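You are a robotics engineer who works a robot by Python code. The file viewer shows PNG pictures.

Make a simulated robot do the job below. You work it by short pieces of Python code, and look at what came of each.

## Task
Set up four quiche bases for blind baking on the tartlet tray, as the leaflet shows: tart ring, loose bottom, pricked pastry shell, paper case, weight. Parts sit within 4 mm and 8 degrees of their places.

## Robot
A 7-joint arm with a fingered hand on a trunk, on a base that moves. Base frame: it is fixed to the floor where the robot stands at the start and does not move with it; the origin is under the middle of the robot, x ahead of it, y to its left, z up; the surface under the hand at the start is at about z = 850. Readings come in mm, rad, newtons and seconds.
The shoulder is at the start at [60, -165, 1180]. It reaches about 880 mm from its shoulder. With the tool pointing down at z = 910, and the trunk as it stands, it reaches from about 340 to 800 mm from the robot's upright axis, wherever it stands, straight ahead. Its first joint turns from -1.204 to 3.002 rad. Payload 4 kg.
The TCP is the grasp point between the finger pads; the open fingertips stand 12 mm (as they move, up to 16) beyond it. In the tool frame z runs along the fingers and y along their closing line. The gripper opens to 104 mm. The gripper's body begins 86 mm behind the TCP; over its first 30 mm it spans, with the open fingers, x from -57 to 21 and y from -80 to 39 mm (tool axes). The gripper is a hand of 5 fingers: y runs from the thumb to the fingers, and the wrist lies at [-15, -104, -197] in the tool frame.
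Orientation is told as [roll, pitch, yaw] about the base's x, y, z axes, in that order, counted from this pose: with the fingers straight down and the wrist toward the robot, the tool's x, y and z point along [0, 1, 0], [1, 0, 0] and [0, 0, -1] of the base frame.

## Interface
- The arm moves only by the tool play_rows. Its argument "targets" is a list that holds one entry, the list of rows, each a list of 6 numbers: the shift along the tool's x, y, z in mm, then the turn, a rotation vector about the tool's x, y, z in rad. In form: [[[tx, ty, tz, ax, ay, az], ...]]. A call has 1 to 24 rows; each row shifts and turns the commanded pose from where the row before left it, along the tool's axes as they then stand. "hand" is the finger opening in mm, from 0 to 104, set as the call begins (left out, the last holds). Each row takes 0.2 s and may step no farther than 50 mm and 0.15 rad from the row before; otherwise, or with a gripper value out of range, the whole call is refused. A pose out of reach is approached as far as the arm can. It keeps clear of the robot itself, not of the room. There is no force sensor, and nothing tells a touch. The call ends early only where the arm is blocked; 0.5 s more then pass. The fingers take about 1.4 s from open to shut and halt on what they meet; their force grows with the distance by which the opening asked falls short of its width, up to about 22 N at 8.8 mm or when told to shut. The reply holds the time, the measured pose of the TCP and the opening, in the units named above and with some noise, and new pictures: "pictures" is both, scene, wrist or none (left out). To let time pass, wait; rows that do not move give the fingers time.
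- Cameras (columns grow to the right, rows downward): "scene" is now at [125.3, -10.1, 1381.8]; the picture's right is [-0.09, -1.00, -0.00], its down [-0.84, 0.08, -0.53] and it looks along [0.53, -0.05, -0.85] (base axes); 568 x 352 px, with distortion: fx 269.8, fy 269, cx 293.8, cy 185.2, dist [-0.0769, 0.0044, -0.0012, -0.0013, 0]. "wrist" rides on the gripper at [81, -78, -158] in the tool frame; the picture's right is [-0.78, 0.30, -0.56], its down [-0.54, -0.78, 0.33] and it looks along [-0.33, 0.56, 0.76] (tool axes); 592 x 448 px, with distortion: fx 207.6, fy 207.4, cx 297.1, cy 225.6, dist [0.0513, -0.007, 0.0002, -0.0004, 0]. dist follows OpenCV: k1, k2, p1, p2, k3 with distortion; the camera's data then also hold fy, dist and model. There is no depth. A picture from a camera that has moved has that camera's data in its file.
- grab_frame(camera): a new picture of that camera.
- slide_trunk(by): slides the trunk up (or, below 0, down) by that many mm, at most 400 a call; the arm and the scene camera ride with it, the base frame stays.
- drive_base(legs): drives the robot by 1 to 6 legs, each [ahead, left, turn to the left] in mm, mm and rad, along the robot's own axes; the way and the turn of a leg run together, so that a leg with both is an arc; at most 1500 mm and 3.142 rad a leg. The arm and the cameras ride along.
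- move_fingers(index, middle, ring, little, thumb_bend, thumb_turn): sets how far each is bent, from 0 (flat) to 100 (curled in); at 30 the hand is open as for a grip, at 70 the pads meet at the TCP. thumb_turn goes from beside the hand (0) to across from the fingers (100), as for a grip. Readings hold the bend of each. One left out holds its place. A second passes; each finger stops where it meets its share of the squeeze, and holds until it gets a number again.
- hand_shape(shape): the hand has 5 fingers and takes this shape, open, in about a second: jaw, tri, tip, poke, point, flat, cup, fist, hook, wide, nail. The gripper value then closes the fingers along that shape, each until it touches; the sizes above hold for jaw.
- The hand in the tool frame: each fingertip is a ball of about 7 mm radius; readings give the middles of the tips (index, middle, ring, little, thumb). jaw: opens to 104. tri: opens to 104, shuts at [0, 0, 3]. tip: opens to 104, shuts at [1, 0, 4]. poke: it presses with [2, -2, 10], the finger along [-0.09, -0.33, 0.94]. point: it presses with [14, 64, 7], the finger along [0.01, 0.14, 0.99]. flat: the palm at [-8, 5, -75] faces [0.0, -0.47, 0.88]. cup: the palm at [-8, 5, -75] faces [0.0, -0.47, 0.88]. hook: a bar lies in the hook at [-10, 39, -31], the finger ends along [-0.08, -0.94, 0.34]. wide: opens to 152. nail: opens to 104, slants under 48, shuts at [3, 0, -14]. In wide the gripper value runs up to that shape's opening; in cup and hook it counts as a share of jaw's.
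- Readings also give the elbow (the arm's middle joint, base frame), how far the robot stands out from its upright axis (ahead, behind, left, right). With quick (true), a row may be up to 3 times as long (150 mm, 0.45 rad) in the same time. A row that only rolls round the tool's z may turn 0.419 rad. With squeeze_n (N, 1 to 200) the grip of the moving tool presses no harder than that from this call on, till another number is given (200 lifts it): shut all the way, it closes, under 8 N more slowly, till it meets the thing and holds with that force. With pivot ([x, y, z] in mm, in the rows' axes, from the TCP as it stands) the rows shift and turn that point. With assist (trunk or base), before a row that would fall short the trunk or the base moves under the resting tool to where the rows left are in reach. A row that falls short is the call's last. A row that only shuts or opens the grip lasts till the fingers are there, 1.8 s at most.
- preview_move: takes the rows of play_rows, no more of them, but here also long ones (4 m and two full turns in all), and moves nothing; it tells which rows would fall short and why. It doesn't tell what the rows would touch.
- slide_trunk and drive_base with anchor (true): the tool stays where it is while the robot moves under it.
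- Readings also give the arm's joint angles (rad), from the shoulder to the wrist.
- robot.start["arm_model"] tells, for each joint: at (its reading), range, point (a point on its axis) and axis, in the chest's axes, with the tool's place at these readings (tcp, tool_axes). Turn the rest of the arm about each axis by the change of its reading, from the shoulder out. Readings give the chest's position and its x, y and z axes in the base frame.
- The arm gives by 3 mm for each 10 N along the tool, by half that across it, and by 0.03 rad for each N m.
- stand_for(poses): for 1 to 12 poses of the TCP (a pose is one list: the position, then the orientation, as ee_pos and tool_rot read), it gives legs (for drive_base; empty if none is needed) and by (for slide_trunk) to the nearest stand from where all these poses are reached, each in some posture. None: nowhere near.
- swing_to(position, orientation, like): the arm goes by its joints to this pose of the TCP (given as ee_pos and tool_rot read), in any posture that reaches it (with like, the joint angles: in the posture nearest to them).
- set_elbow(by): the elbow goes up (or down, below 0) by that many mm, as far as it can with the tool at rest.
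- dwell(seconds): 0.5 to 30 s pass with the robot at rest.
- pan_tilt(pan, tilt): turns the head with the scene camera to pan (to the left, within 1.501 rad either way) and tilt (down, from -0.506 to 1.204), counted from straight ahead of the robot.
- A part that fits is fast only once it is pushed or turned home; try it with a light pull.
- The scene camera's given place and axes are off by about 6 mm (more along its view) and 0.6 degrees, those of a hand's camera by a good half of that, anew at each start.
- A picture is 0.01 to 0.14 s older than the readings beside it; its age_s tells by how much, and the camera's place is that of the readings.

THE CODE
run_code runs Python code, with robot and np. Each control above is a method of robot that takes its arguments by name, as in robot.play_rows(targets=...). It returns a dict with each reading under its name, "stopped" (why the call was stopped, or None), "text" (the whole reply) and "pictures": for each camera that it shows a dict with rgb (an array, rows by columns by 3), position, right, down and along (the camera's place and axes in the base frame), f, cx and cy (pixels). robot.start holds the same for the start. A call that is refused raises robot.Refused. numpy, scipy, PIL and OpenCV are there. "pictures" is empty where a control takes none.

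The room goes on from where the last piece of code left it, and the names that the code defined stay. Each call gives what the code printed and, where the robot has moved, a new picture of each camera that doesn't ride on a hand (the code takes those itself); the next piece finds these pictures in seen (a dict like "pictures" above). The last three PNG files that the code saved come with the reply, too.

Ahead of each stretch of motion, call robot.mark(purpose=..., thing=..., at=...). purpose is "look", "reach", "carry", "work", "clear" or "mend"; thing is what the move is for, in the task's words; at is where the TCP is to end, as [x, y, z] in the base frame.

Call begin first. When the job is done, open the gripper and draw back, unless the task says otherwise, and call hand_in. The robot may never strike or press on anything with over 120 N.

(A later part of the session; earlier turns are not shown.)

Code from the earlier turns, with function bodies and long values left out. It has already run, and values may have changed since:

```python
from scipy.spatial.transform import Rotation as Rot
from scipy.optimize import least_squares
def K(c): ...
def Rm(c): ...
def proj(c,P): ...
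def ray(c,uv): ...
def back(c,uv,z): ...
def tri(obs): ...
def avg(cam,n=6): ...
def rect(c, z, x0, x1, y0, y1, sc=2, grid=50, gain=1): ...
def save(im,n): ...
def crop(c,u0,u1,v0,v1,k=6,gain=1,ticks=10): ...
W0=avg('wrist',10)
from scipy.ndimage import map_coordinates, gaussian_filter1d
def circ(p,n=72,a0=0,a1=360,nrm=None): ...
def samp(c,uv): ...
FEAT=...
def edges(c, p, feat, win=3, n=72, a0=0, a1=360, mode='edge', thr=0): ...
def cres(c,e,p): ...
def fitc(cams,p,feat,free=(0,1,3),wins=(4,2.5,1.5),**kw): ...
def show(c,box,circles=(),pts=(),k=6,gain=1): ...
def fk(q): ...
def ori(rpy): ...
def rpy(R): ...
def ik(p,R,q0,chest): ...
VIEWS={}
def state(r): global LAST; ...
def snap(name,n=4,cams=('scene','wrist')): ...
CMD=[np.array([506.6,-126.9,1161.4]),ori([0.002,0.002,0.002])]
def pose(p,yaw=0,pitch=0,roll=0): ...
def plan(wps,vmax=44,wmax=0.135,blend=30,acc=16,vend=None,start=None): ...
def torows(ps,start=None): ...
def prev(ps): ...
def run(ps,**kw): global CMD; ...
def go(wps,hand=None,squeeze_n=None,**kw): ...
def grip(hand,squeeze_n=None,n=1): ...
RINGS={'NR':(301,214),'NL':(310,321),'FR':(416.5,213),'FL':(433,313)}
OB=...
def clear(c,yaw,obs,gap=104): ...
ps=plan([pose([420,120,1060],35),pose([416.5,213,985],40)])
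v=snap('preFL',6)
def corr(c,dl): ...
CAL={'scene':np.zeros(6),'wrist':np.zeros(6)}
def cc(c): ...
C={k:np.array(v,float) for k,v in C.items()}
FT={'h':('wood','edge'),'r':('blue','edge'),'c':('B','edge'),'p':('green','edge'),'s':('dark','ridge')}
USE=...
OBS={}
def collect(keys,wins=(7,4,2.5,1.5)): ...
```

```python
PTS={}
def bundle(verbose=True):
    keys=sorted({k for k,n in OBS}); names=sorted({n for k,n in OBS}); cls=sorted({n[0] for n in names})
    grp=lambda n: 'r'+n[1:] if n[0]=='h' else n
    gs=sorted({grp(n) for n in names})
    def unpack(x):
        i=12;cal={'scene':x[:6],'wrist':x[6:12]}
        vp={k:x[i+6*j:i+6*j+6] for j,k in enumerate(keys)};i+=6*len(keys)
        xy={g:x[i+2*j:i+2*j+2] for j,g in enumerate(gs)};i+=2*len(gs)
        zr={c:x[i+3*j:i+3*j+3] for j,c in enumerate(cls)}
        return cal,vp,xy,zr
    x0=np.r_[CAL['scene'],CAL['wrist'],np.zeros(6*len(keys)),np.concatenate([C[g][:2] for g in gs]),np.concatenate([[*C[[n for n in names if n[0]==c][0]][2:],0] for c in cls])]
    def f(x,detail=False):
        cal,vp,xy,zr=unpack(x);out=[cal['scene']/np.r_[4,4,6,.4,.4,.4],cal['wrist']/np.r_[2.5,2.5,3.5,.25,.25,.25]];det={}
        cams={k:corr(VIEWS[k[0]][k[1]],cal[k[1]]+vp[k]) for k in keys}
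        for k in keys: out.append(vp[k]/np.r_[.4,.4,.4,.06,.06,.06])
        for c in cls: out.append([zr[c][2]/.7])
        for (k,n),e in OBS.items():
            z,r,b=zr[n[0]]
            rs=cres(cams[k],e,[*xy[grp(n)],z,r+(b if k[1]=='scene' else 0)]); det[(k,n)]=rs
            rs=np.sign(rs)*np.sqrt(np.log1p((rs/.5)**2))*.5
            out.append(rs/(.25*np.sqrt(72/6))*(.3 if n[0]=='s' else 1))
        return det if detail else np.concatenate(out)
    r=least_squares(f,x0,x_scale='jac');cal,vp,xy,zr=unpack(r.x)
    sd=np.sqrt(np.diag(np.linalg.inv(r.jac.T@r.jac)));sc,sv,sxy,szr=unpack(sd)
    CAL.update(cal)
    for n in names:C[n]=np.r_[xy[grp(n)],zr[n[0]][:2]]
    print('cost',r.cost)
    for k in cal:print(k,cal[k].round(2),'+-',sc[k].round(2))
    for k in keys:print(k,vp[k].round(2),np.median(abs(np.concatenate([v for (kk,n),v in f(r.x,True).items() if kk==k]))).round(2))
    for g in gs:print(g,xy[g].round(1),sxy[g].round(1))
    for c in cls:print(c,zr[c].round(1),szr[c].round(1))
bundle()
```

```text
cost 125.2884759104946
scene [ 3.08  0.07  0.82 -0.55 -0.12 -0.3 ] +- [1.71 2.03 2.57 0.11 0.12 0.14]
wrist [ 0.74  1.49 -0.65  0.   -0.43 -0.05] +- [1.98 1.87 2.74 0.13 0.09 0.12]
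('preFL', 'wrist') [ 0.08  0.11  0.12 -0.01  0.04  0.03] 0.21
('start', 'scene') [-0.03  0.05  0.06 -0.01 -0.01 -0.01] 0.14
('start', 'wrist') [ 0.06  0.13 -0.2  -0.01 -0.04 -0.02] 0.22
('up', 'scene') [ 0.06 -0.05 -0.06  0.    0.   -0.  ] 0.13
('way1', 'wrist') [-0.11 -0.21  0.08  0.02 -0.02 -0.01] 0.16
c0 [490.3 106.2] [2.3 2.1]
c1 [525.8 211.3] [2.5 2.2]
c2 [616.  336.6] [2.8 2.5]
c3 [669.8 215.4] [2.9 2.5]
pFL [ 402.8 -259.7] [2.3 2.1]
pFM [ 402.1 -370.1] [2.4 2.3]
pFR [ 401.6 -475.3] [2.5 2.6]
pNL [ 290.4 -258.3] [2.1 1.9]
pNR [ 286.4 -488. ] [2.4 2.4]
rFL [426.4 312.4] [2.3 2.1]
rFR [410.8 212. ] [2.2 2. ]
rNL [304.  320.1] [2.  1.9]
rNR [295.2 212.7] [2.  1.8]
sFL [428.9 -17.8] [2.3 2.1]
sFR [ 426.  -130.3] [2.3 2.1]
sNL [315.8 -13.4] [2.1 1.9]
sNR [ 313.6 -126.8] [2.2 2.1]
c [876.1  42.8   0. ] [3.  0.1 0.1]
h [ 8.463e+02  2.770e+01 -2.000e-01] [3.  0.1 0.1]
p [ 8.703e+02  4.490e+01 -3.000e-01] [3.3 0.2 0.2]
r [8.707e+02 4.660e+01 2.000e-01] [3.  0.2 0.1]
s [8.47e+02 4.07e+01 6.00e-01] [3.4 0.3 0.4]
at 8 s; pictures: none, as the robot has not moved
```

```python
WR=np.array([[-0.78,0.30,-0.56],[-0.54,-0.78,0.33],[-0.33,0.56,0.76]])
c=VIEWS['up']['wrist']; Rt=ori(LAST['tool_rot'])
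# camera in tool frame from the start readings
st=robot.start; Rs=ori(st['tool_rot']); WRT=Rm(W0)@Rs; U,_,Vt=np.linalg.svd(WRT);WRT=U@Vt; WPT=Rs.T@(W0['position']-np.array(st['ee_pos']))
print(WRT.round(4),WPT.round(1))
def toolof(c):
    U,_,Vt=np.linalg.svd(Rm(c));R=(U@Vt).T@WRT
    return c['position']-R@WPT,R
for n in ['up','way1','preFL']:
    p,R=toolof(VIEWS[n]['wrist']);print(n,p.round(1),np.degrees(rpy(R)).round(2))
def ball(c,P,r=7):
    dd=P-c['position'];dd/=np.linalg.norm(dd);a=np.cross(dd,[0,0,1.]);a/=np.linalg.norm(a);b=np.cross(dd,a)
    t=np.linspace(0,6.283,40);return P+r*(np.outer(np.cos(t),a)+np.outer(np.sin(t),b))
c0=VIEWS['preFL']['wrist'];p,R=toolof(c0);c=cc(c0)
tips=[p+R@np.array(t) for t in LAST['fingertips']]
save(show(c,(240,350,190,360),[ball(c,t) for t in tips],k=7,gain=1.5),'a.png')
c0=VIEWS['up']['wrist'];p,R=toolof(c0);c=cc(VIEWS['up']['scene'])
tips=[p+R@np.array(t) for t in LAST['fingertips']]
save(show(c,(315,385,55,135),[ball(c,t) for t in tips],k=12,gain=1.3),'b.png')
c0=VIEWS['preFL']['wrist'];p,R=toolof(c0);c=cc(VIEWS['preFL']['scene'])
tips=[p+R@np.array(t) for t in LAST['fingertips']]
save(show(c,(110,190,180,250),[ball(c,t) for t in tips],k=12,gain=1.3),'c.png')
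```

```text
[[-0.7758  0.293  -0.5588]
 [-0.5332 -0.778   0.3323]
 [-0.3374  0.5558  0.7598]] [  82.5  -79.2 -158. ]
up [ 506.6 -128.  1162.2] [0.16 0.17 0.09]
way1 [ 452.3   70.7 1040.3] [-0.21 -0.02 15.88]
preFL [435.7 316.4 943.7] [ 0.14  0.04 31.88]
at 8 s; pictures: a.png, b.png, c.png
```

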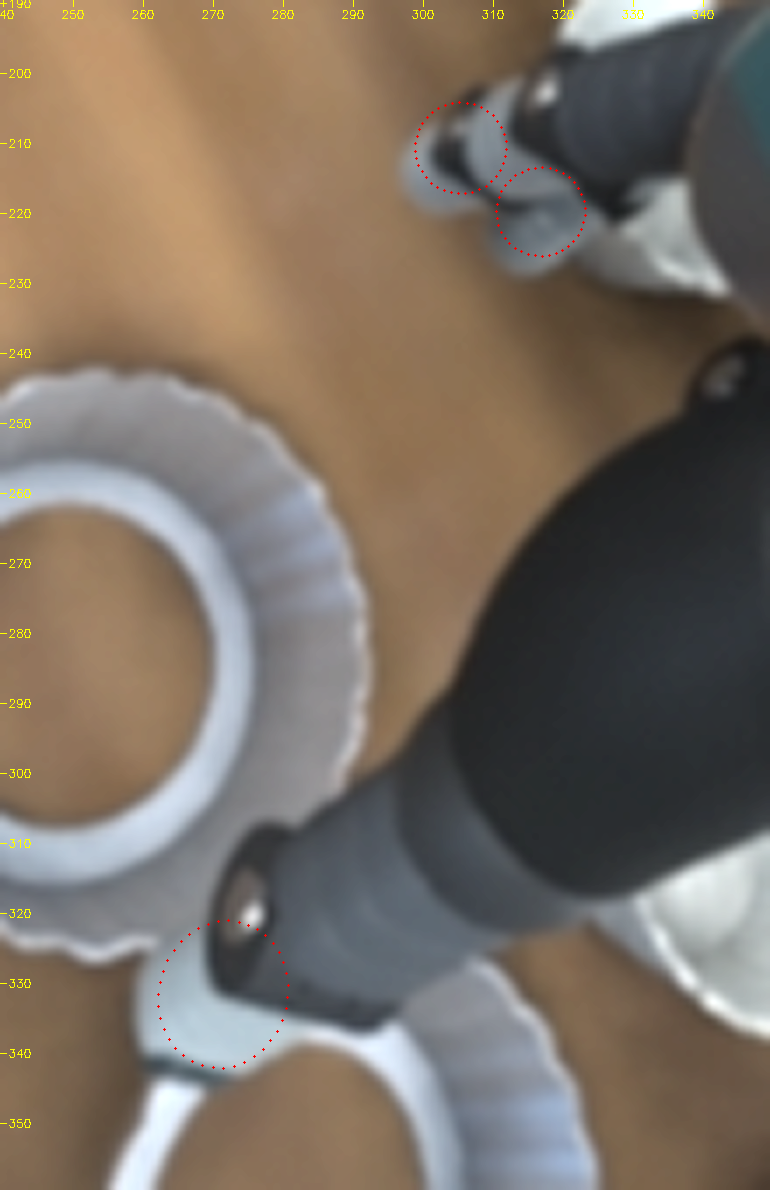

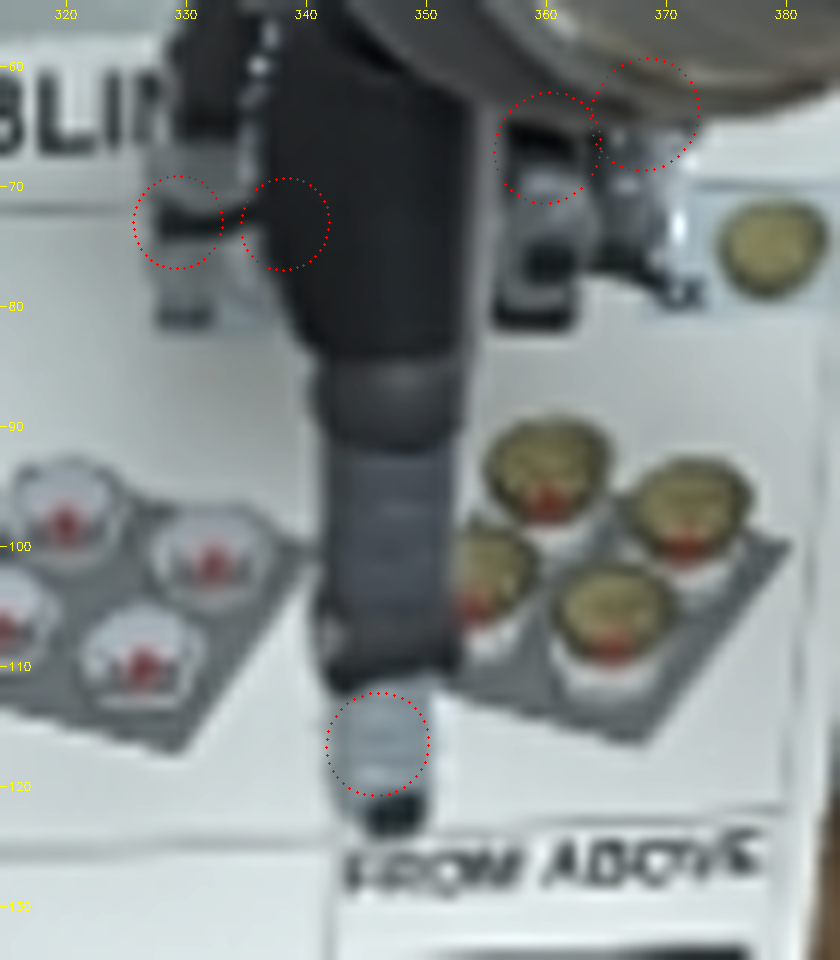

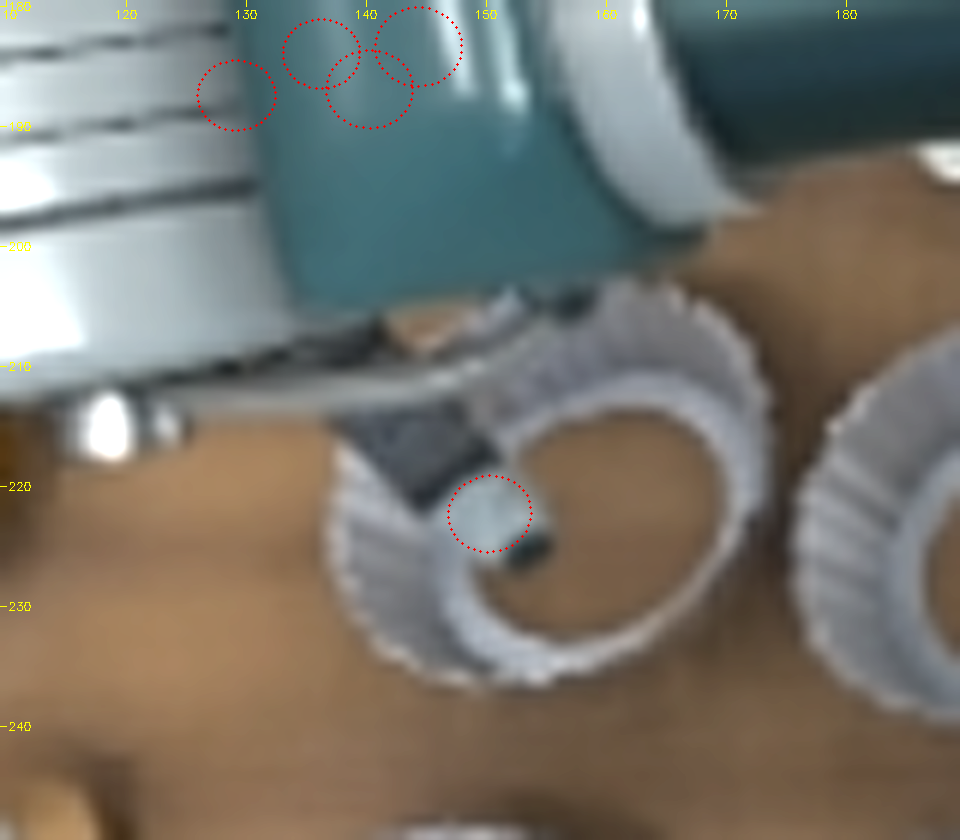

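```python
WPT=np.array([81,-78,-158.])
x,y=C['rFL'][:2]
go([pose([x,y,910],32),pose([x,y,871],32)],hand=104,vmax=25,acc=12,vend=7,blend=12)
v=snap('atFL',4)
def held(v,r0=46.6,z=None,feat='blue',rh=27.7,dz=24.4):
    c0=v['wrist'];p,R=toolof(c0);c=cc(c0);return p,R,c
p,R,c=held(v)
print(p.round(1),LAST['fingertips'])
tips=[p+R@np.array(t) for t in LAST['fingertips']]
q,E,m=fitc([c],C['hFL'],'wood');print(q.round(1),m,C['hFL'].round(1))
save(show(c,(200,390,180,370),[ball(c,t) for t in tips]+[C['rFL'],C['hFL']],k=6,gain=1.5),'a.png')
c=cc(v['scene']);save(show(c,(120,200,180,250),[ball(c,t) for t in tips]+[C['rFL']],k=12,gain=1.3),'c.png')
```

```text
t 9.8 pos [426.9 313.7 870.4] rpy [ 0.  -0.1 31.7] gap 102.2 q [ 1.02 -0.22 -1.67  1.35 -2.7   1.2  -1.94] elbow [ 338.  -76. 1106.] stopped None
   err [ 0.5  1.3 -0.6] [ 0.06 -0.1  -0.32]
[427.6 313.  870.8] [[8.8, 58.6, 2.3], [-8.7, 58.8, 3.6], [-24.5, -7.3, -54.9], [-36.0, -9.5, -61.0], [0.2, -60.2, 1.8]]
[427.3 310.5 846.3  27.6] 0.09995039886863336 [426.4 312.4 846.3  27.7]
at 10 s; pictures: scene, a.png, c.png
```

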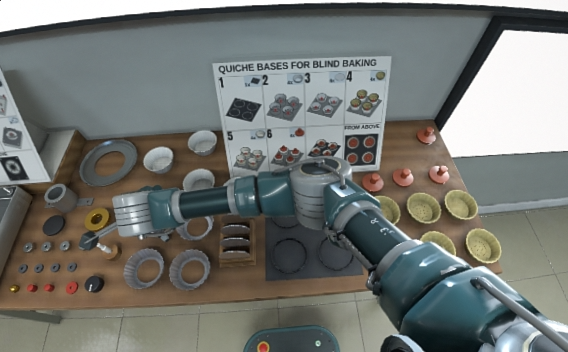

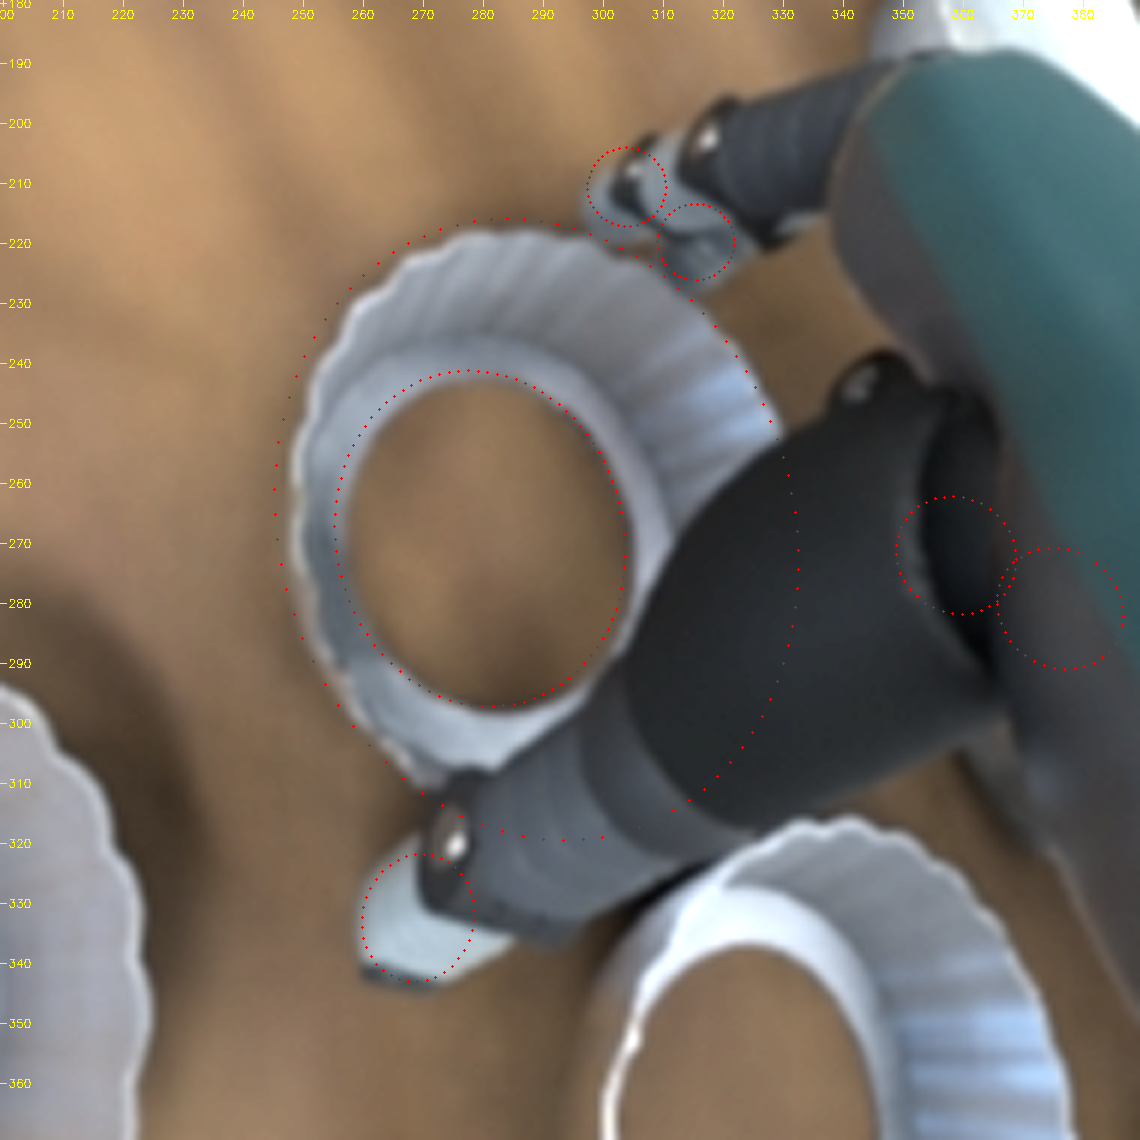

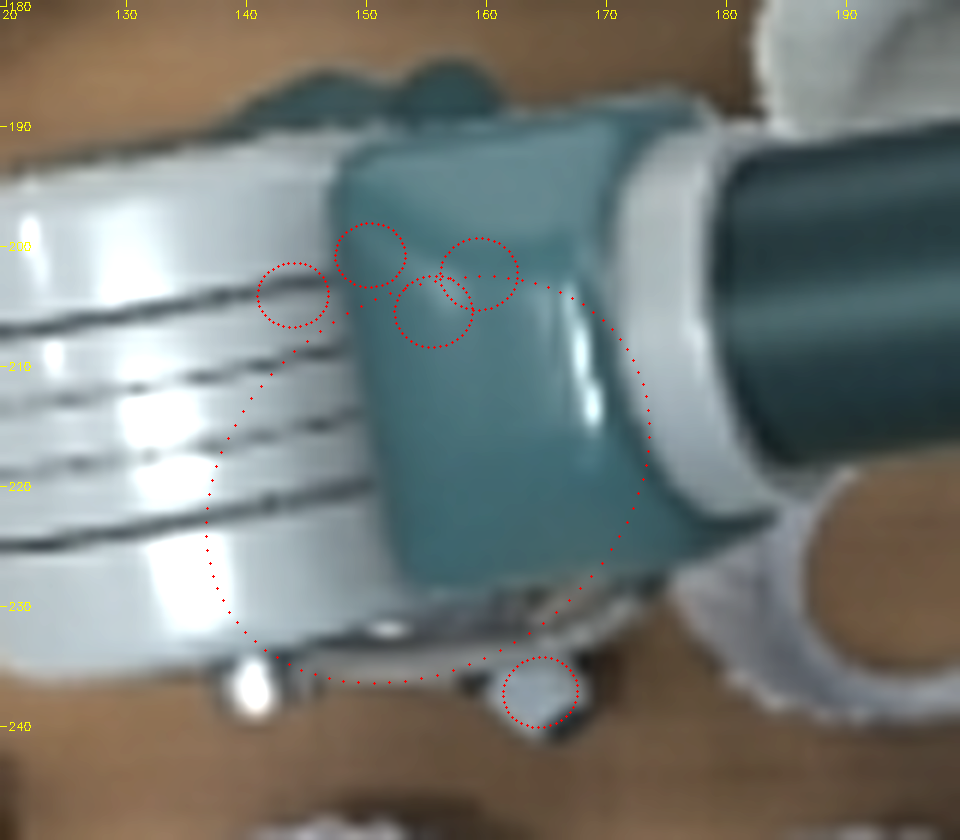

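```python
ps=[robot.grab_frame(camera='wrist')['pictures']['wrist'] for i in range(5)]
print(np.array([toolof(p)[0] for p in ps]).round(1)); print(np.degrees([rpy(toolof(p)[1]) for p in ps]).round(2))
USE[('atFL','wrist')]=['hFL','hNL','hFR']
collect([('atFL','wrist')],wins=(4,2.5,1.5))
bundle()
r=grip(0,squeeze_n=8)
v=snap('gFL',4);p,R,c=held(v)
tips=[p+R@np.array(t) for t in LAST['fingertips']]
q,E,m=fitc([c],C['hFL'],'wood');print(q.round(1),m,C['hFL'].round(1),(R.T@(q[:3]-p)).round(1))
save(show(c,(200,390,180,370),[ball(c,t) for t in tips]+[C['rFL'],C['hFL']],k=6,gain=1.5),'a.png')
```

```text
[[427.6 313.  870.8]
 [427.6 313.  870.8]
 [427.6 313.  870.8]
 [427.6 313.  870.8]
 [427.6 313.  870.8]]
[[2.000e-02 7.000e-02 3.179e+01]
 [2.000e-02 7.000e-02 3.179e+01]
 [2.000e-02 7.000e-02 3.179e+01]
 [2.000e-02 7.000e-02 3.179e+01]
 [2.000e-02 7.000e-02 3.179e+01]]
('atFL', 'wrist') hFL [ 0.8 -1.9  0.  -0.2] 72 0.1
('atFL', 'wrist') hNL [ 1.1 -2.1  0.   0.2] 72 0.1
('atFL', 'wrist') hFR [ 1.1 -2.2  0.  -0. ] 71 0.19
cost 140.26790096415968
scene [ 3.08 -0.22  1.38 -0.49 -0.08 -0.3 ] +- [1.67 1.99 2.53 0.11 0.12 0.14]
wrist [ 0.77  1.74 -0.9   0.06 -0.29 -0.05] +- [1.96 1.8  2.65 0.12 0.09 0.12]
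('atFL', 'wrist') [-0.67 -0.53 -0.27  0.04 -0.01  0.04] 0.14
('preFL', 'wrist') [ 0.63  0.61  0.39 -0.04  0.07 -0.01] 0.2
('start', 'scene') [-0.02  0.01  0.01 -0.01 -0.   -0.  ] 0.14
('start', 'wrist') [-0.03  0.11 -0.28 -0.01 -0.07 -0.01] 0.22
('up', 'scene') [ 0.05 -0.01 -0.01 -0.    0.   -0.  ] 0.13
('way1', 'wrist') [ 0.09 -0.15  0.15  0.01 -0.01 -0.02] 0.17
c0 [490.6 105.5] [2.1 2.1]
c1 [526.1 210.3] [2.3 2.2]
c2 [616.2 335.3] [2.6 2.5]
c3 [670.  214.4] [2.6 2.5]
pFL [ 403.3 -259.7] [2.1 2.1]
pFM [ 402.6 -369.9] [2.3 2.3]
pFR [ 402.1 -475. ] [2.4 2.5]
pNL [ 291.1 -258.2] [2.  1.9]
pNR [ 287.  -487.5] [2.3 2.3]
rFL [427.  311.2] [2.1 2. ]
rFR [411.3 211.1] [2.  1.9]
rNL [305.  318.9] [1.9 1.8]
rNR [296.  211.7] [1.8 1.7]
sFL [429.5 -18.3] [2.2 2.1]
sFR [ 426.5 -130.6] [2.2 2.1]
sNL [316.6 -13.9] [1.9 1.8]
sNR [ 314.4 -127. ] [2.1 2.1]
c [877.3  42.7   0. ] [2.9 0.1 0.1]
h [ 8.472e+02  2.770e+01 -2.000e-01] [2.9 0.1 0.1]
p [ 8.715e+02  4.480e+01 -3.000e-01] [3.2 0.2 0.2]
r [8.716e+02 4.650e+01 2.000e-01] [2.9 0.1 0.1]
s [8.481e+02 4.060e+01 6.000e-01] [3.3 0.3 0.4]
t 10.9 pos [426.9 314.  870. ] rpy [ 0.  -0.1 31.7] gap 85.3 q [ 1.02 -0.22 -1.67  1.35 -2.7   1.2  -1.94] elbow [ 338.  -76. 1106.] stopped None
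   err [ 0.5  1.6 -1. ] [ 0.06 -0.1  -0.32]
   tips [[9.1, 50.2, 4.2], [-9.2, 46.4, 3.4], [-24.5, -7.3, -54.9], [-36.0, -9.5, -61.0], [0.4, -54.8, 2.5]] bend [37.0, 40.0, 95.0, 96.0, 36.0, 98.0]
[427.9 310.9 847.2  27.7] 0.09320527398555536 [427.  311.2 847.2  27.7] [-2.2 -1.  23.2]
at 11 s; pictures: scene, a.png
```

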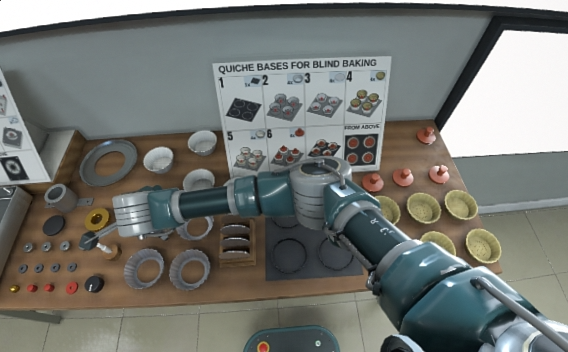

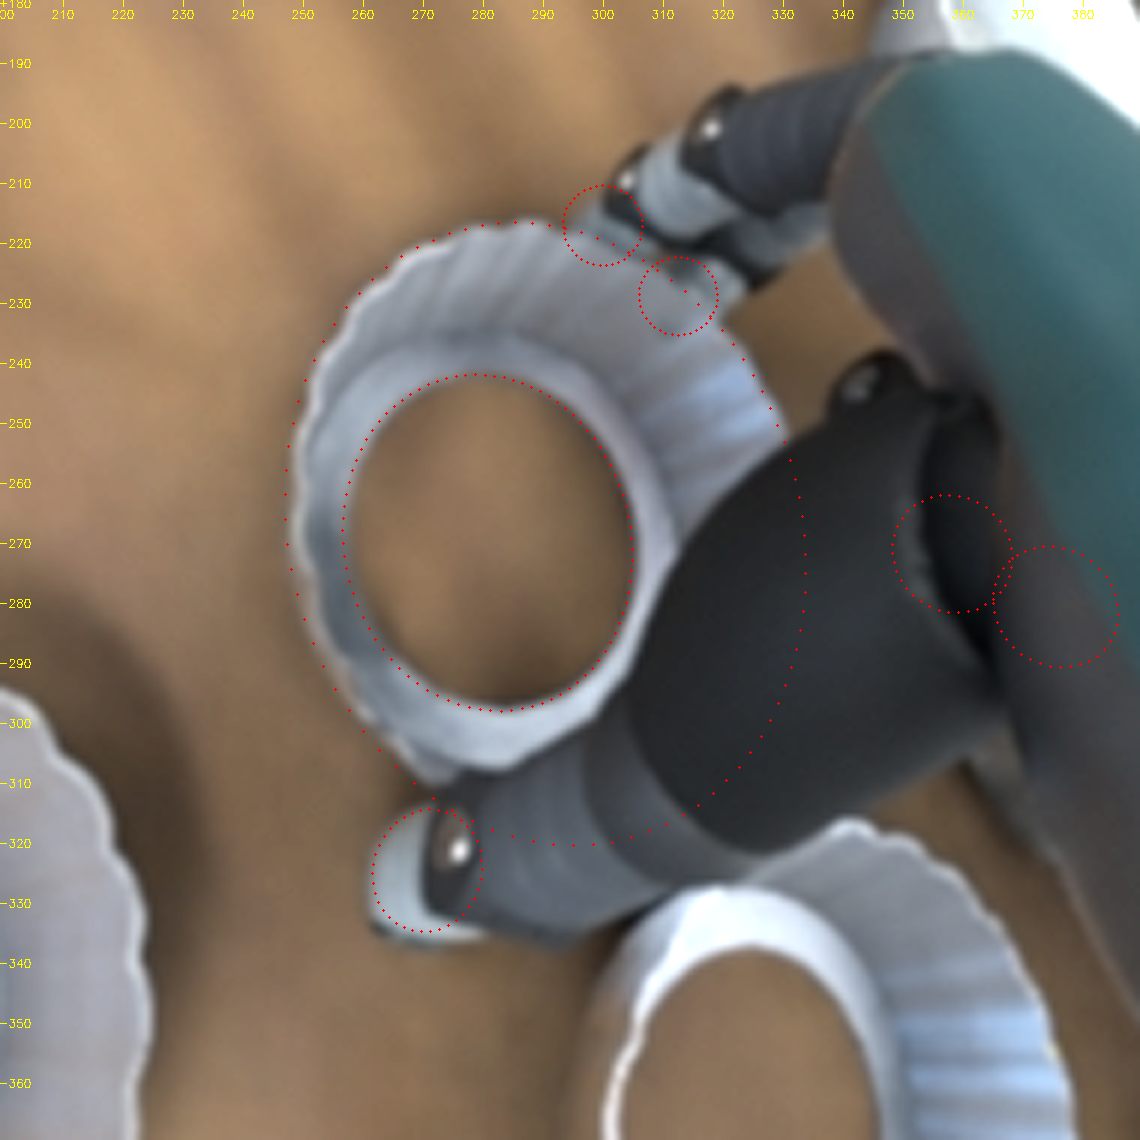

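```python
robot.mark(purpose='carry',thing='tart ring',at=[426.5,-130.6,874])
ps=plan([pose([x,y,925],32),pose([x-5,y-70,990],34),pose([420,20,990],40),pose([426.5,-130.6,950],43),pose([426.5,-130.6,903],43)],blend=40)
prev(ps)
run(ps)
v=snap('preSFR',4);p,R,c=held(v)
save(show(c,(60,460,130,448),[C[k] for k in ['sFL','sFR','sNL','sNR']],k=3,gain=1.5),'a.png')
```

```text
15 every row is in reach
fingertips at the last pose, as now bent (base frame): [[456.0, -89.0, 900.0], [465.0, -105.0, 900.0], [437.0, -153.0, 959.0], [443.0, -162.0, 965.0], [385.0, -167.0, 902.0]]
t 15.1 pos [ 427.9 -131.2  904.7] rpy [-0.1 -0.1 43. ] gap 86.1 q [ 1.05  1.15 -1.59  2.15 -2.34  0.68 -2.65] elbow [ 193. -467. 1201.] stopped None
   err [ 1.4 -0.6  1.7] [-0.04 -0.12 -0.03]
at 15 s; pictures: scene, a.png
```

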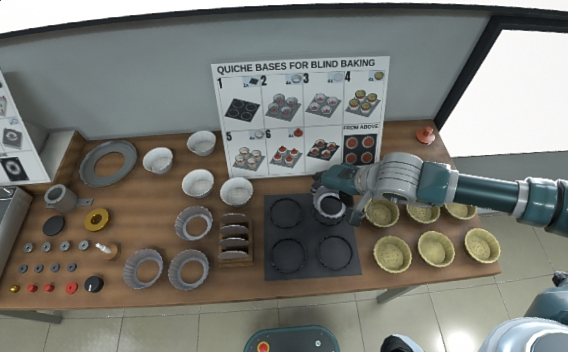

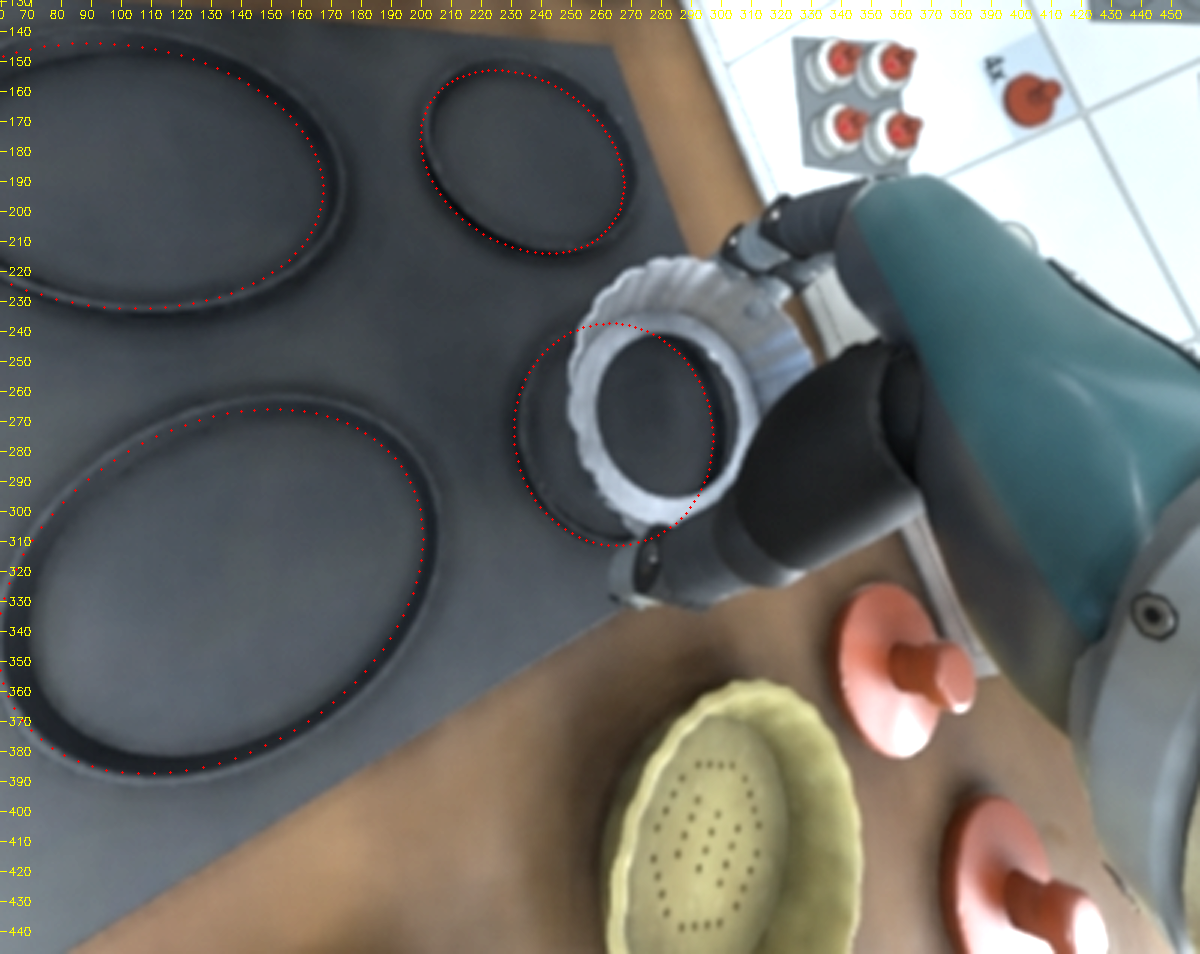

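```python
FEAT['tray']=lambda x:(x[...,2]-x[...,0])
def traypts(T,n=24):
    cx,cy,th,z,h=T;R=np.array([[np.cos(th),-np.sin(th)],[np.sin(th),np.cos(th)]]);P=[];N=[];Tg=[];I=[]
    for i,(nx,ny) in enumerate([(1,0),(0,1),(-1,0),(0,-1)]):
        for t in np.linspace(-.93,.93,n):
            P.append(np.r_[np.array([cx,cy])+R@(h*np.array([nx-ny*t,ny+nx*t])),z]);N.append(np.r_[R@[nx,ny],0]);I.append(i)
    return np.array(P),np.array(N),np.array(I)
def trayedges(c,T,win=5):
    P,N,I=traypts(T);ok=((P-c['position'])@c['along'])>30;P,N,I=P[ok],N[ok],I[ok]
    uv=proj(c,P);tg=proj(c,P+np.cross(N,[0,0,1]))-uv;nr=np.stack([tg[:,1],-tg[:,0]],1);nr/=np.linalg.norm(nr,axis=1,keepdims=True)
    nr*=np.sign(((proj(c,P+N)-uv)*nr).sum(1))[:,None]
    s=np.arange(-win-3,win+3.01,.1);pts=uv[:,None]+s[None,:,None]*nr[:,None];rgb=samp(c,pts);f=FEAT['tray'](rgb)
    g=-gaussian_filter1d(f,6,axis=1,order=1)[:,30:-30]*10;i=g.argmax(1);e=uv+s[30:-30][i][:,None]*nr
    h,w=c['rgb'].shape[:2];k=np.arange(len(i))
    ok=(i>0)&(i<g.shape[1]-1)&(e[:,0]>4)&(e[:,0]<w-4)&(e[:,1]>4)&(e[:,1]<h-4)&(f[k,i]>0)&(f[k,i+60]<-10)&(g[k,i]>4)
    return e[ok],I[ok]
def trayres(c,e,I,T):
    cx,cy,th,z,h=T;B=back(c,e,z);a=th+I*np.pi/2;N=np.c_[np.cos(a),np.sin(a),0*a]
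    dd=((B-[cx,cy,z])*N).sum(1)-h;on=B-N*dd[:,None];u=proj(c,on);t=proj(c,on+np.cross(N,[0,0,1]))-u;t/=np.linalg.norm(t,axis=1,keepdims=True)
    return (e-u)[:,0]*t[:,1]-(e-u)[:,1]*t[:,0]
TR=np.array([371.8,-72.4,-0.03,850,112.5])
keys=[('start','scene'),('up','scene'),('start','wrist'),('way1','wrist'),('preSFR','wrist'),('preSFR','scene')]
cams=[cc(VIEWS[a][b]) for a,b in keys]
for win in(5,3):
    EE=[trayedges(c_,TR,win) for c_ in cams]
    r=least_squares(lambda T:np.concatenate([trayres(c_,e,I,T) for c_,(e,I) in zip(cams,EE)]),TR,loss='cauchy',f_scale=.5);TR=r.x
print(TR.round(3))
for k,c_,(e,I) in zip(keys,cams,EE):
    rr=trayres(c_,e,I,TR);print(k,[(int((I==i).sum()),np.median(rr[I==i]).round(2)) for i in range(4) if (I==i).any()])
save(rect(c,855,250,500,-200,50,5,gain=2.2),'a.png')
save(crop(c,30,230,240,410,6,gain=2.2),'b.png')
```

```text
[ 3.71735e+02 -7.30060e+01 -2.80000e-02  8.48561e+02  1.13030e+02]
('start', 'scene') [(24, np.float64(-0.0)), (24, np.float64(-0.2)), (24, np.float64(0.2)), (24, np.float64(0.0))]
('up', 'scene') [(24, np.float64(-0.0)), (24, np.float64(-0.0)), (24, np.float64(0.1)), (24, np.float64(0.0))]
('start', 'wrist') [(24, np.float64(0.39)), (18, np.float64(-0.31)), (20, np.float64(-0.1))]
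('way1', 'wrist') [(18, np.float64(-0.21)), (23, np.float64(-0.01)), (12, np.float64(0.36))]
('preSFR', 'wrist') [(12, np.float64(1.05)), (23, np.float64(0.1)), (15, np.float64(-0.79))]
('preSFR', 'scene') [(13, np.float64(-0.0)), (24, np.float64(-0.0)), (24, np.float64(0.0)), (13, np.float64(-0.1))]
at 15 s; pictures: a.png, b.png
```

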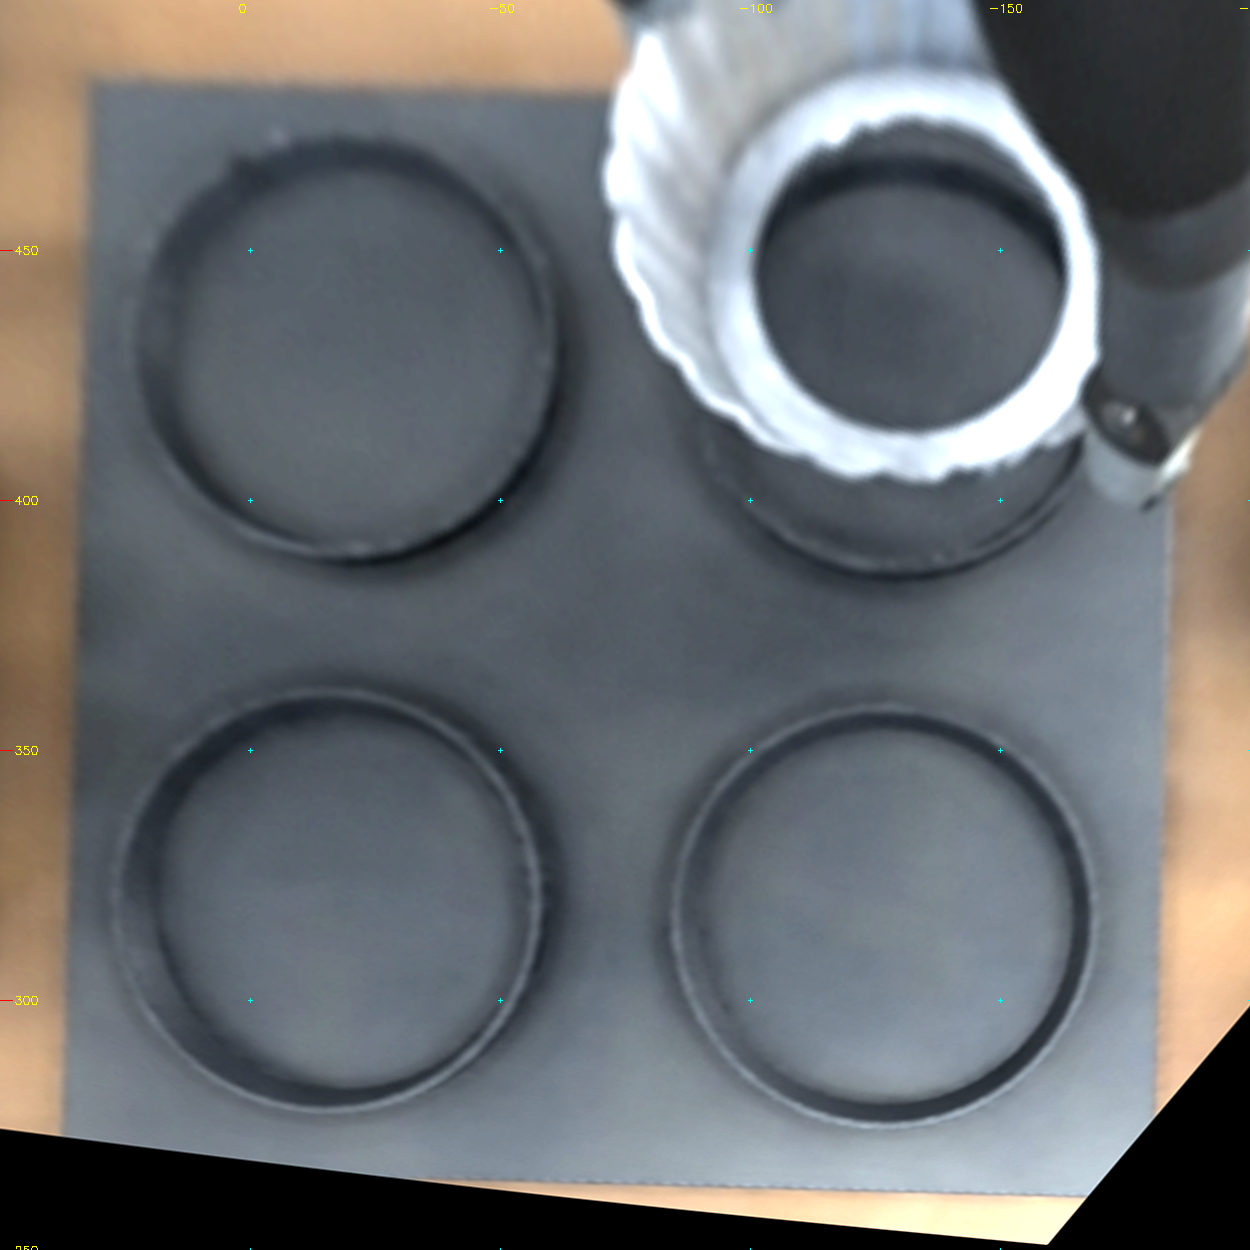

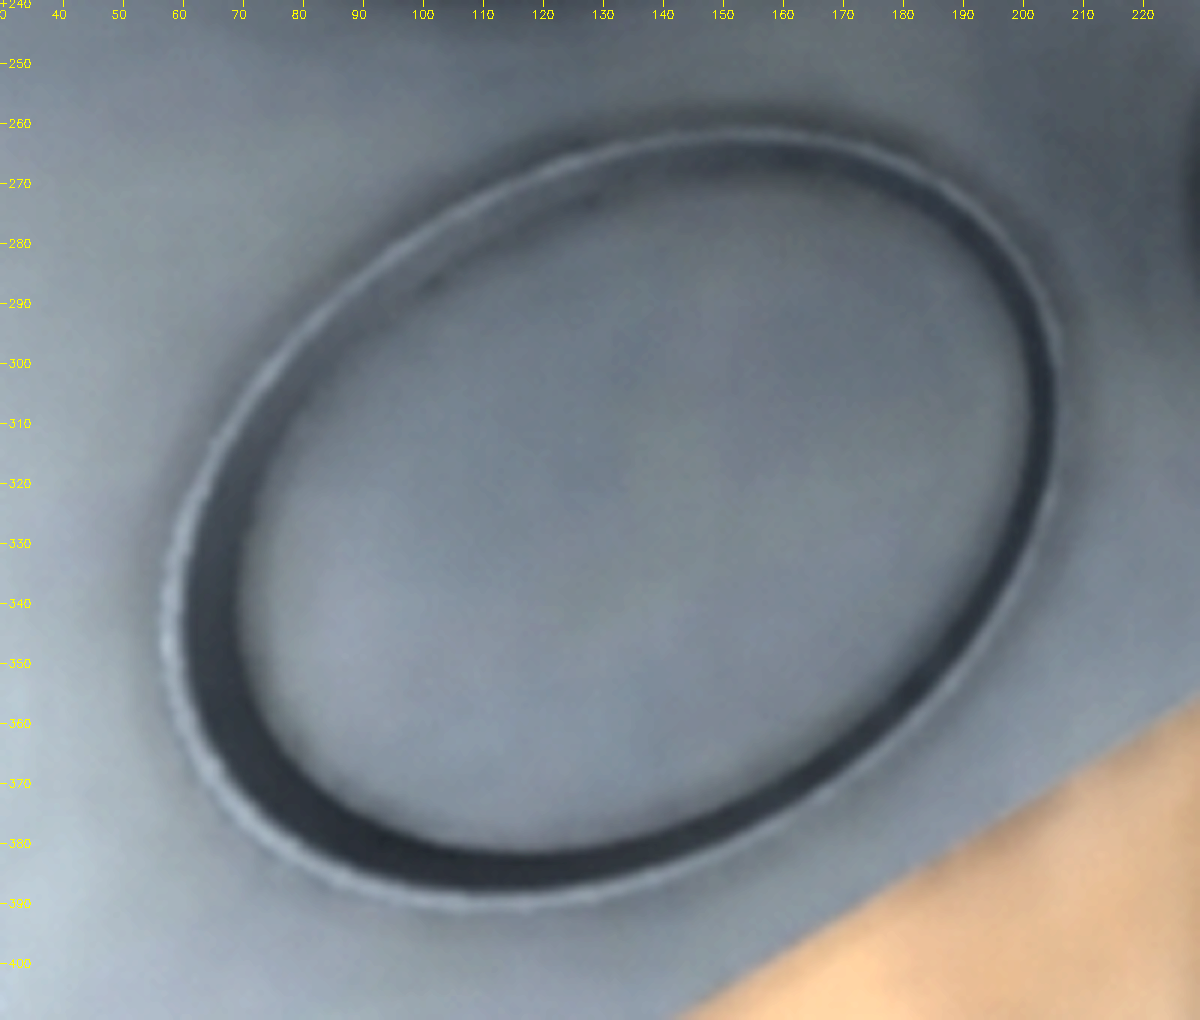

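```python
def seats(T):
    R=np.array([[np.cos(T[2]),-np.sin(T[2])],[np.sin(T[2]),np.cos(T[2])]])
    return {k:T[:2]+R@(56.4*np.array(s)) for k,s in {'FL':(1,1),'FR':(1,-1),'NL':(-1,1),'NR':(-1,-1)}.items()}
SE=seats(TR);print(SE)
def trayfit(c):
    T=TR.copy()
    for win in (4,2.5):
        e,I=trayedges(c,T,win)
        r=least_squares(lambda x:np.r_[trayres(c,e,I,np.r_[x,TR[2:]]),(x-TR[:2])/2],T[:2],loss='cauchy',f_scale=.5);T[:2]=r.x
    return T[:2]-TR[:2],[int((I==i).sum()) for i in range(4)]
print('tray shift in this view',trayfit(c))
for k in ['NR','NL']:
    q,E,m=fitc([c],[*SE[k],853,42.3],'lum',mode='ridge',wins=(3,2,1.5));print(k,q.round(1),m)
    q,E,m=fitc([c],[*SE[k],853,42.3],'lum',mode='ridge',wins=(3,2,1.5),free=(0,1,2,3));print(k,q.round(1),m)
h0=np.r_[p+R@[-2.2,-1,23.2],27.7]
q,E,m=fitc([c],h0,'dark',free=(0,1,2),wins=(3,2,1.5));print('hole',q.round(1),m,(R.T@(q[:3]-p)).round(1))
q1,E1,m=fitc([c],h0,'dark',free=(0,1,3),wins=(3,2,1.5));print('hole',q1.round(1),m,(R.T@(q1[:3]-p)).round(1))
r0=q1+[0,0,24.4,18.8]
q2,E2,m=fitc([c],r0,'lum',free=(0,1,2),wins=(3,2,1.5),a0=20,a1=190);print('rim',q2.round(1),m,(R.T@(q2[:3]-p)).round(1))
cs=cc(v['scene'])
q3,E3,m=fitc([cs],h0,'dark',wins=(2,1.5));print('scene hole',q3.round(1),m)
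q4,E4,m=fitc([c,cs],h0,'dark',free=(0,1,2,3),wins=(2,1.5));print('both hole',q4.round(1),m)
print('tcp',p.round(1))
save(show(c,(220,370,195,350),[q1,r0],E1+E2,k=7,gain=1.2),'a.png')
save(show(cs,(295,365,170,235),[q1,r0],E3,k=14,gain=1.2),'b.png')
```

```text
{'FL': array([429.71161872, -18.2282384 ]), 'FR': array([ 426.51318388, -130.9828836 ]), 'NL': array([316.95697352, -15.02980356]), 'NR': array([ 313.75853867, -127.78444876])}
tray shift in this view (array([2.04381311, 0.38758954]), [12, 23, 1, 14])
NR [ 316.7 -127.2  853.    42.5] 0.11186665090238138
NR [  354.3  -129.8 -1689.2   557. ] 0.1118683424931722
NL [319.9 -14.  853.   42.5] 0.15056131980802218
NL [322.7  38.5 755.5  62.2] 0.1505614437290144
hole [ 428.8 -131.6  880.3   27.7] 0.09767468250240069 [-2.3  1.1 24.1]
hole [ 428.3 -131.6  881.2   27.6] 0.09767468313463742 [-2.   0.7 23.2]
rim [ 428.7 -131.1  904.8   46.4] 0.38679234197342793 [-1.9  1.4 -0.4]
scene hole [ 426.1 -131.7  881.2   27.5] 0.09308310263285441
both hole [ 425.  -131.4  886.1   26.8] 0.1992933578120713
tcp [ 426.4 -130.7  904.4]
at 15 s; pictures: a.png, b.png
```

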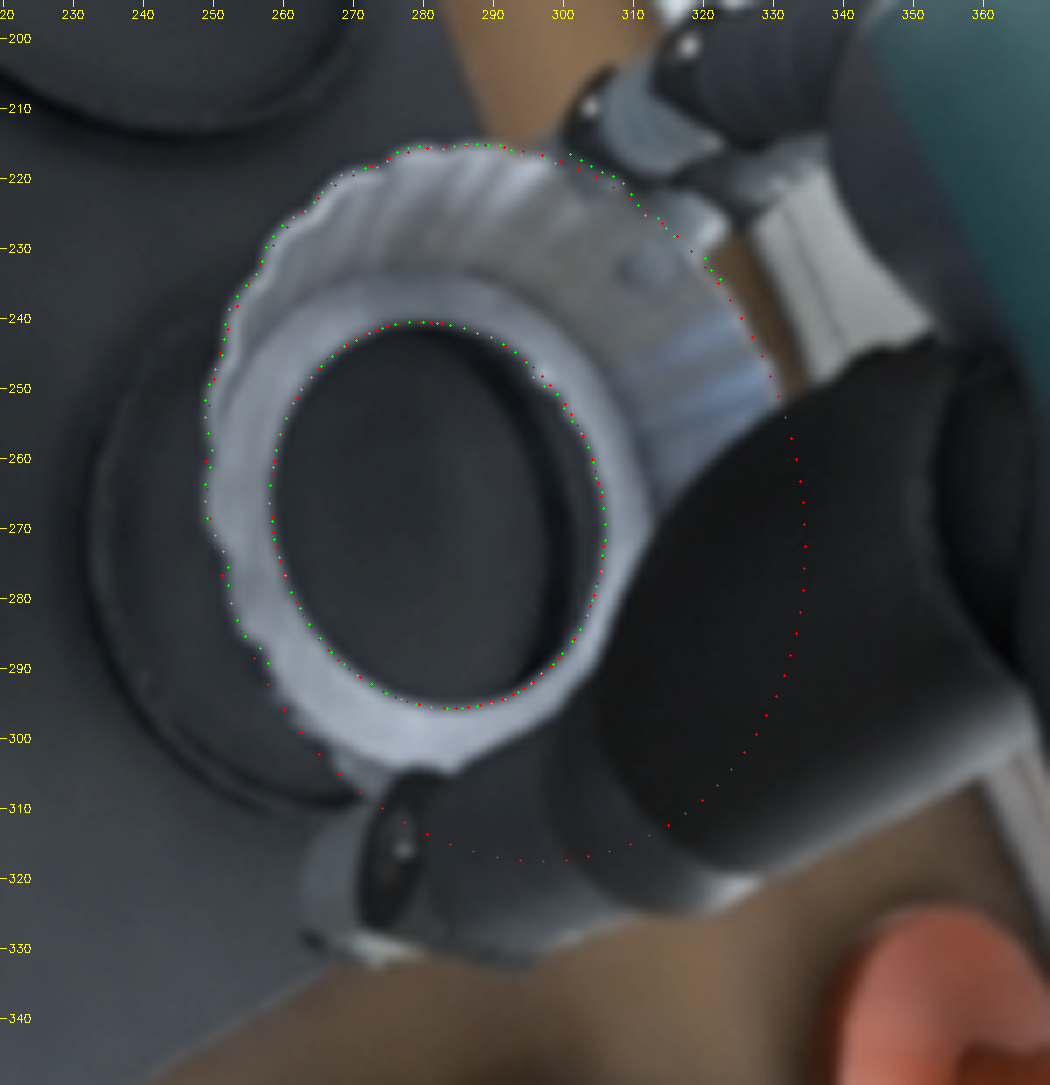

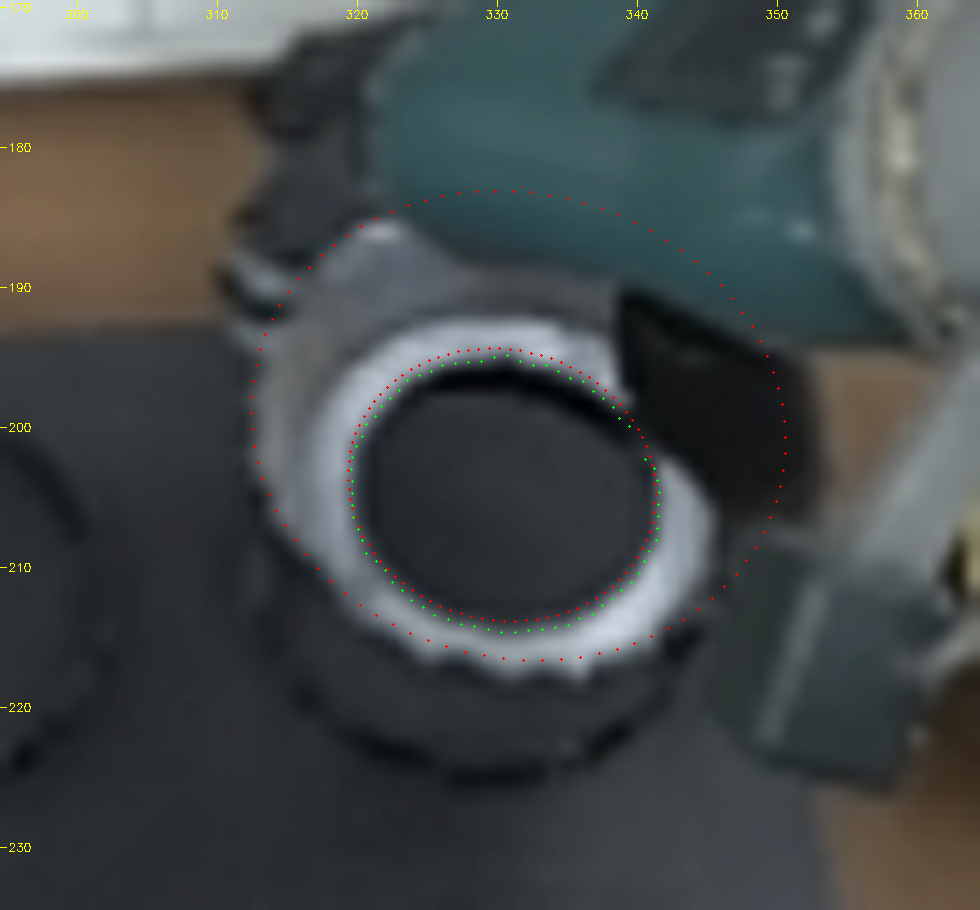

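```python
go([pose([426.9,-130.3,873],43)],vmax=14,acc=10,vend=5)
v=snap('downFR',3);p,R,c=held(v)
q,E,m=fitc([c],np.r_[p+R@[-2,1,23.2],27.7],'dark',free=(0,1,2),wins=(3,2,1.5));print('hole',q.round(1),(R.T@(q[:3]-p)).round(1),trayfit(c))
robot.mark(purpose='clear',thing='tart ring',at=[426.9,-130.3,930])
grip(104)
v=snap('relFR',3);p,R,c=held(v)
q,E,m=fitc([c],q,'dark',free=(0,1,2),wins=(3,2,1.5));print('hole',q.round(1),(R.T@(q[:3]-p)).round(1),trayfit(c))
save(show(c,(200,390,180,370),[q],k=5,gain=1.5),'a.png')
x,y=C['rNL'][:2]
ps=plan([pose([426.9,-130.3,940],43),pose([400,-20,975],42),pose([330,200,975],40),pose([x,y,945],40),pose([x,y,912],40)],blend=40)
prev(ps)
```

```text
t 16.4 pos [ 426.6 -129.2  873.9] rpy [-0.1 -0.1 43. ] gap 85.6 q [ 0.98  1.12 -1.6   2.09 -2.42  0.64 -2.62] elbow [ 196. -464. 1188.] stopped None
   err [-0.3  1.1  0.9] [-0.04 -0.12 -0.03]
hole [ 427.5 -132.1  850.8   27.7] [-2.1  1.  23.6] (array([ 2.50507054, -0.972904  ]), [11, 23, 1, 13])
t 18.1 pos [ 426.7 -129.2  873.6] rpy [-0.1 -0.1 43. ] gap 100.0 q [ 0.98  1.12 -1.6   2.09 -2.42  0.64 -2.62] elbow [ 201. -460. 1190.] stopped None
   err [-0.2  1.1  0.6] [-0.04 -0.12 -0.03]
   tips [[8.4, 59.0, 2.9], [-9.2, 59.7, 3.8], [-24.9, -7.5, -55.7], [-35.9, -9.6, -63.5], [0.7, -59.9, 1.4]] bend [30.0, 30.0, 95.0, 97.0, 15.0, 98.0]
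hole [ 427.9 -131.7  849.9   27.7] [-1.9  1.4 24.1] (array([ 2.80240664, -1.02449569]), [11, 23, 1, 13])
15 every row is in reach
fingertips at the last pose, as now bent (base frame): [[344.0, 364.0, 908.0], [356.0, 351.0, 907.0], [315.0, 296.0, 967.0], [321.0, 287.0, 974.0], [258.0, 282.0, 910.0]]
at 18 s; pictures: scene, a.png
```

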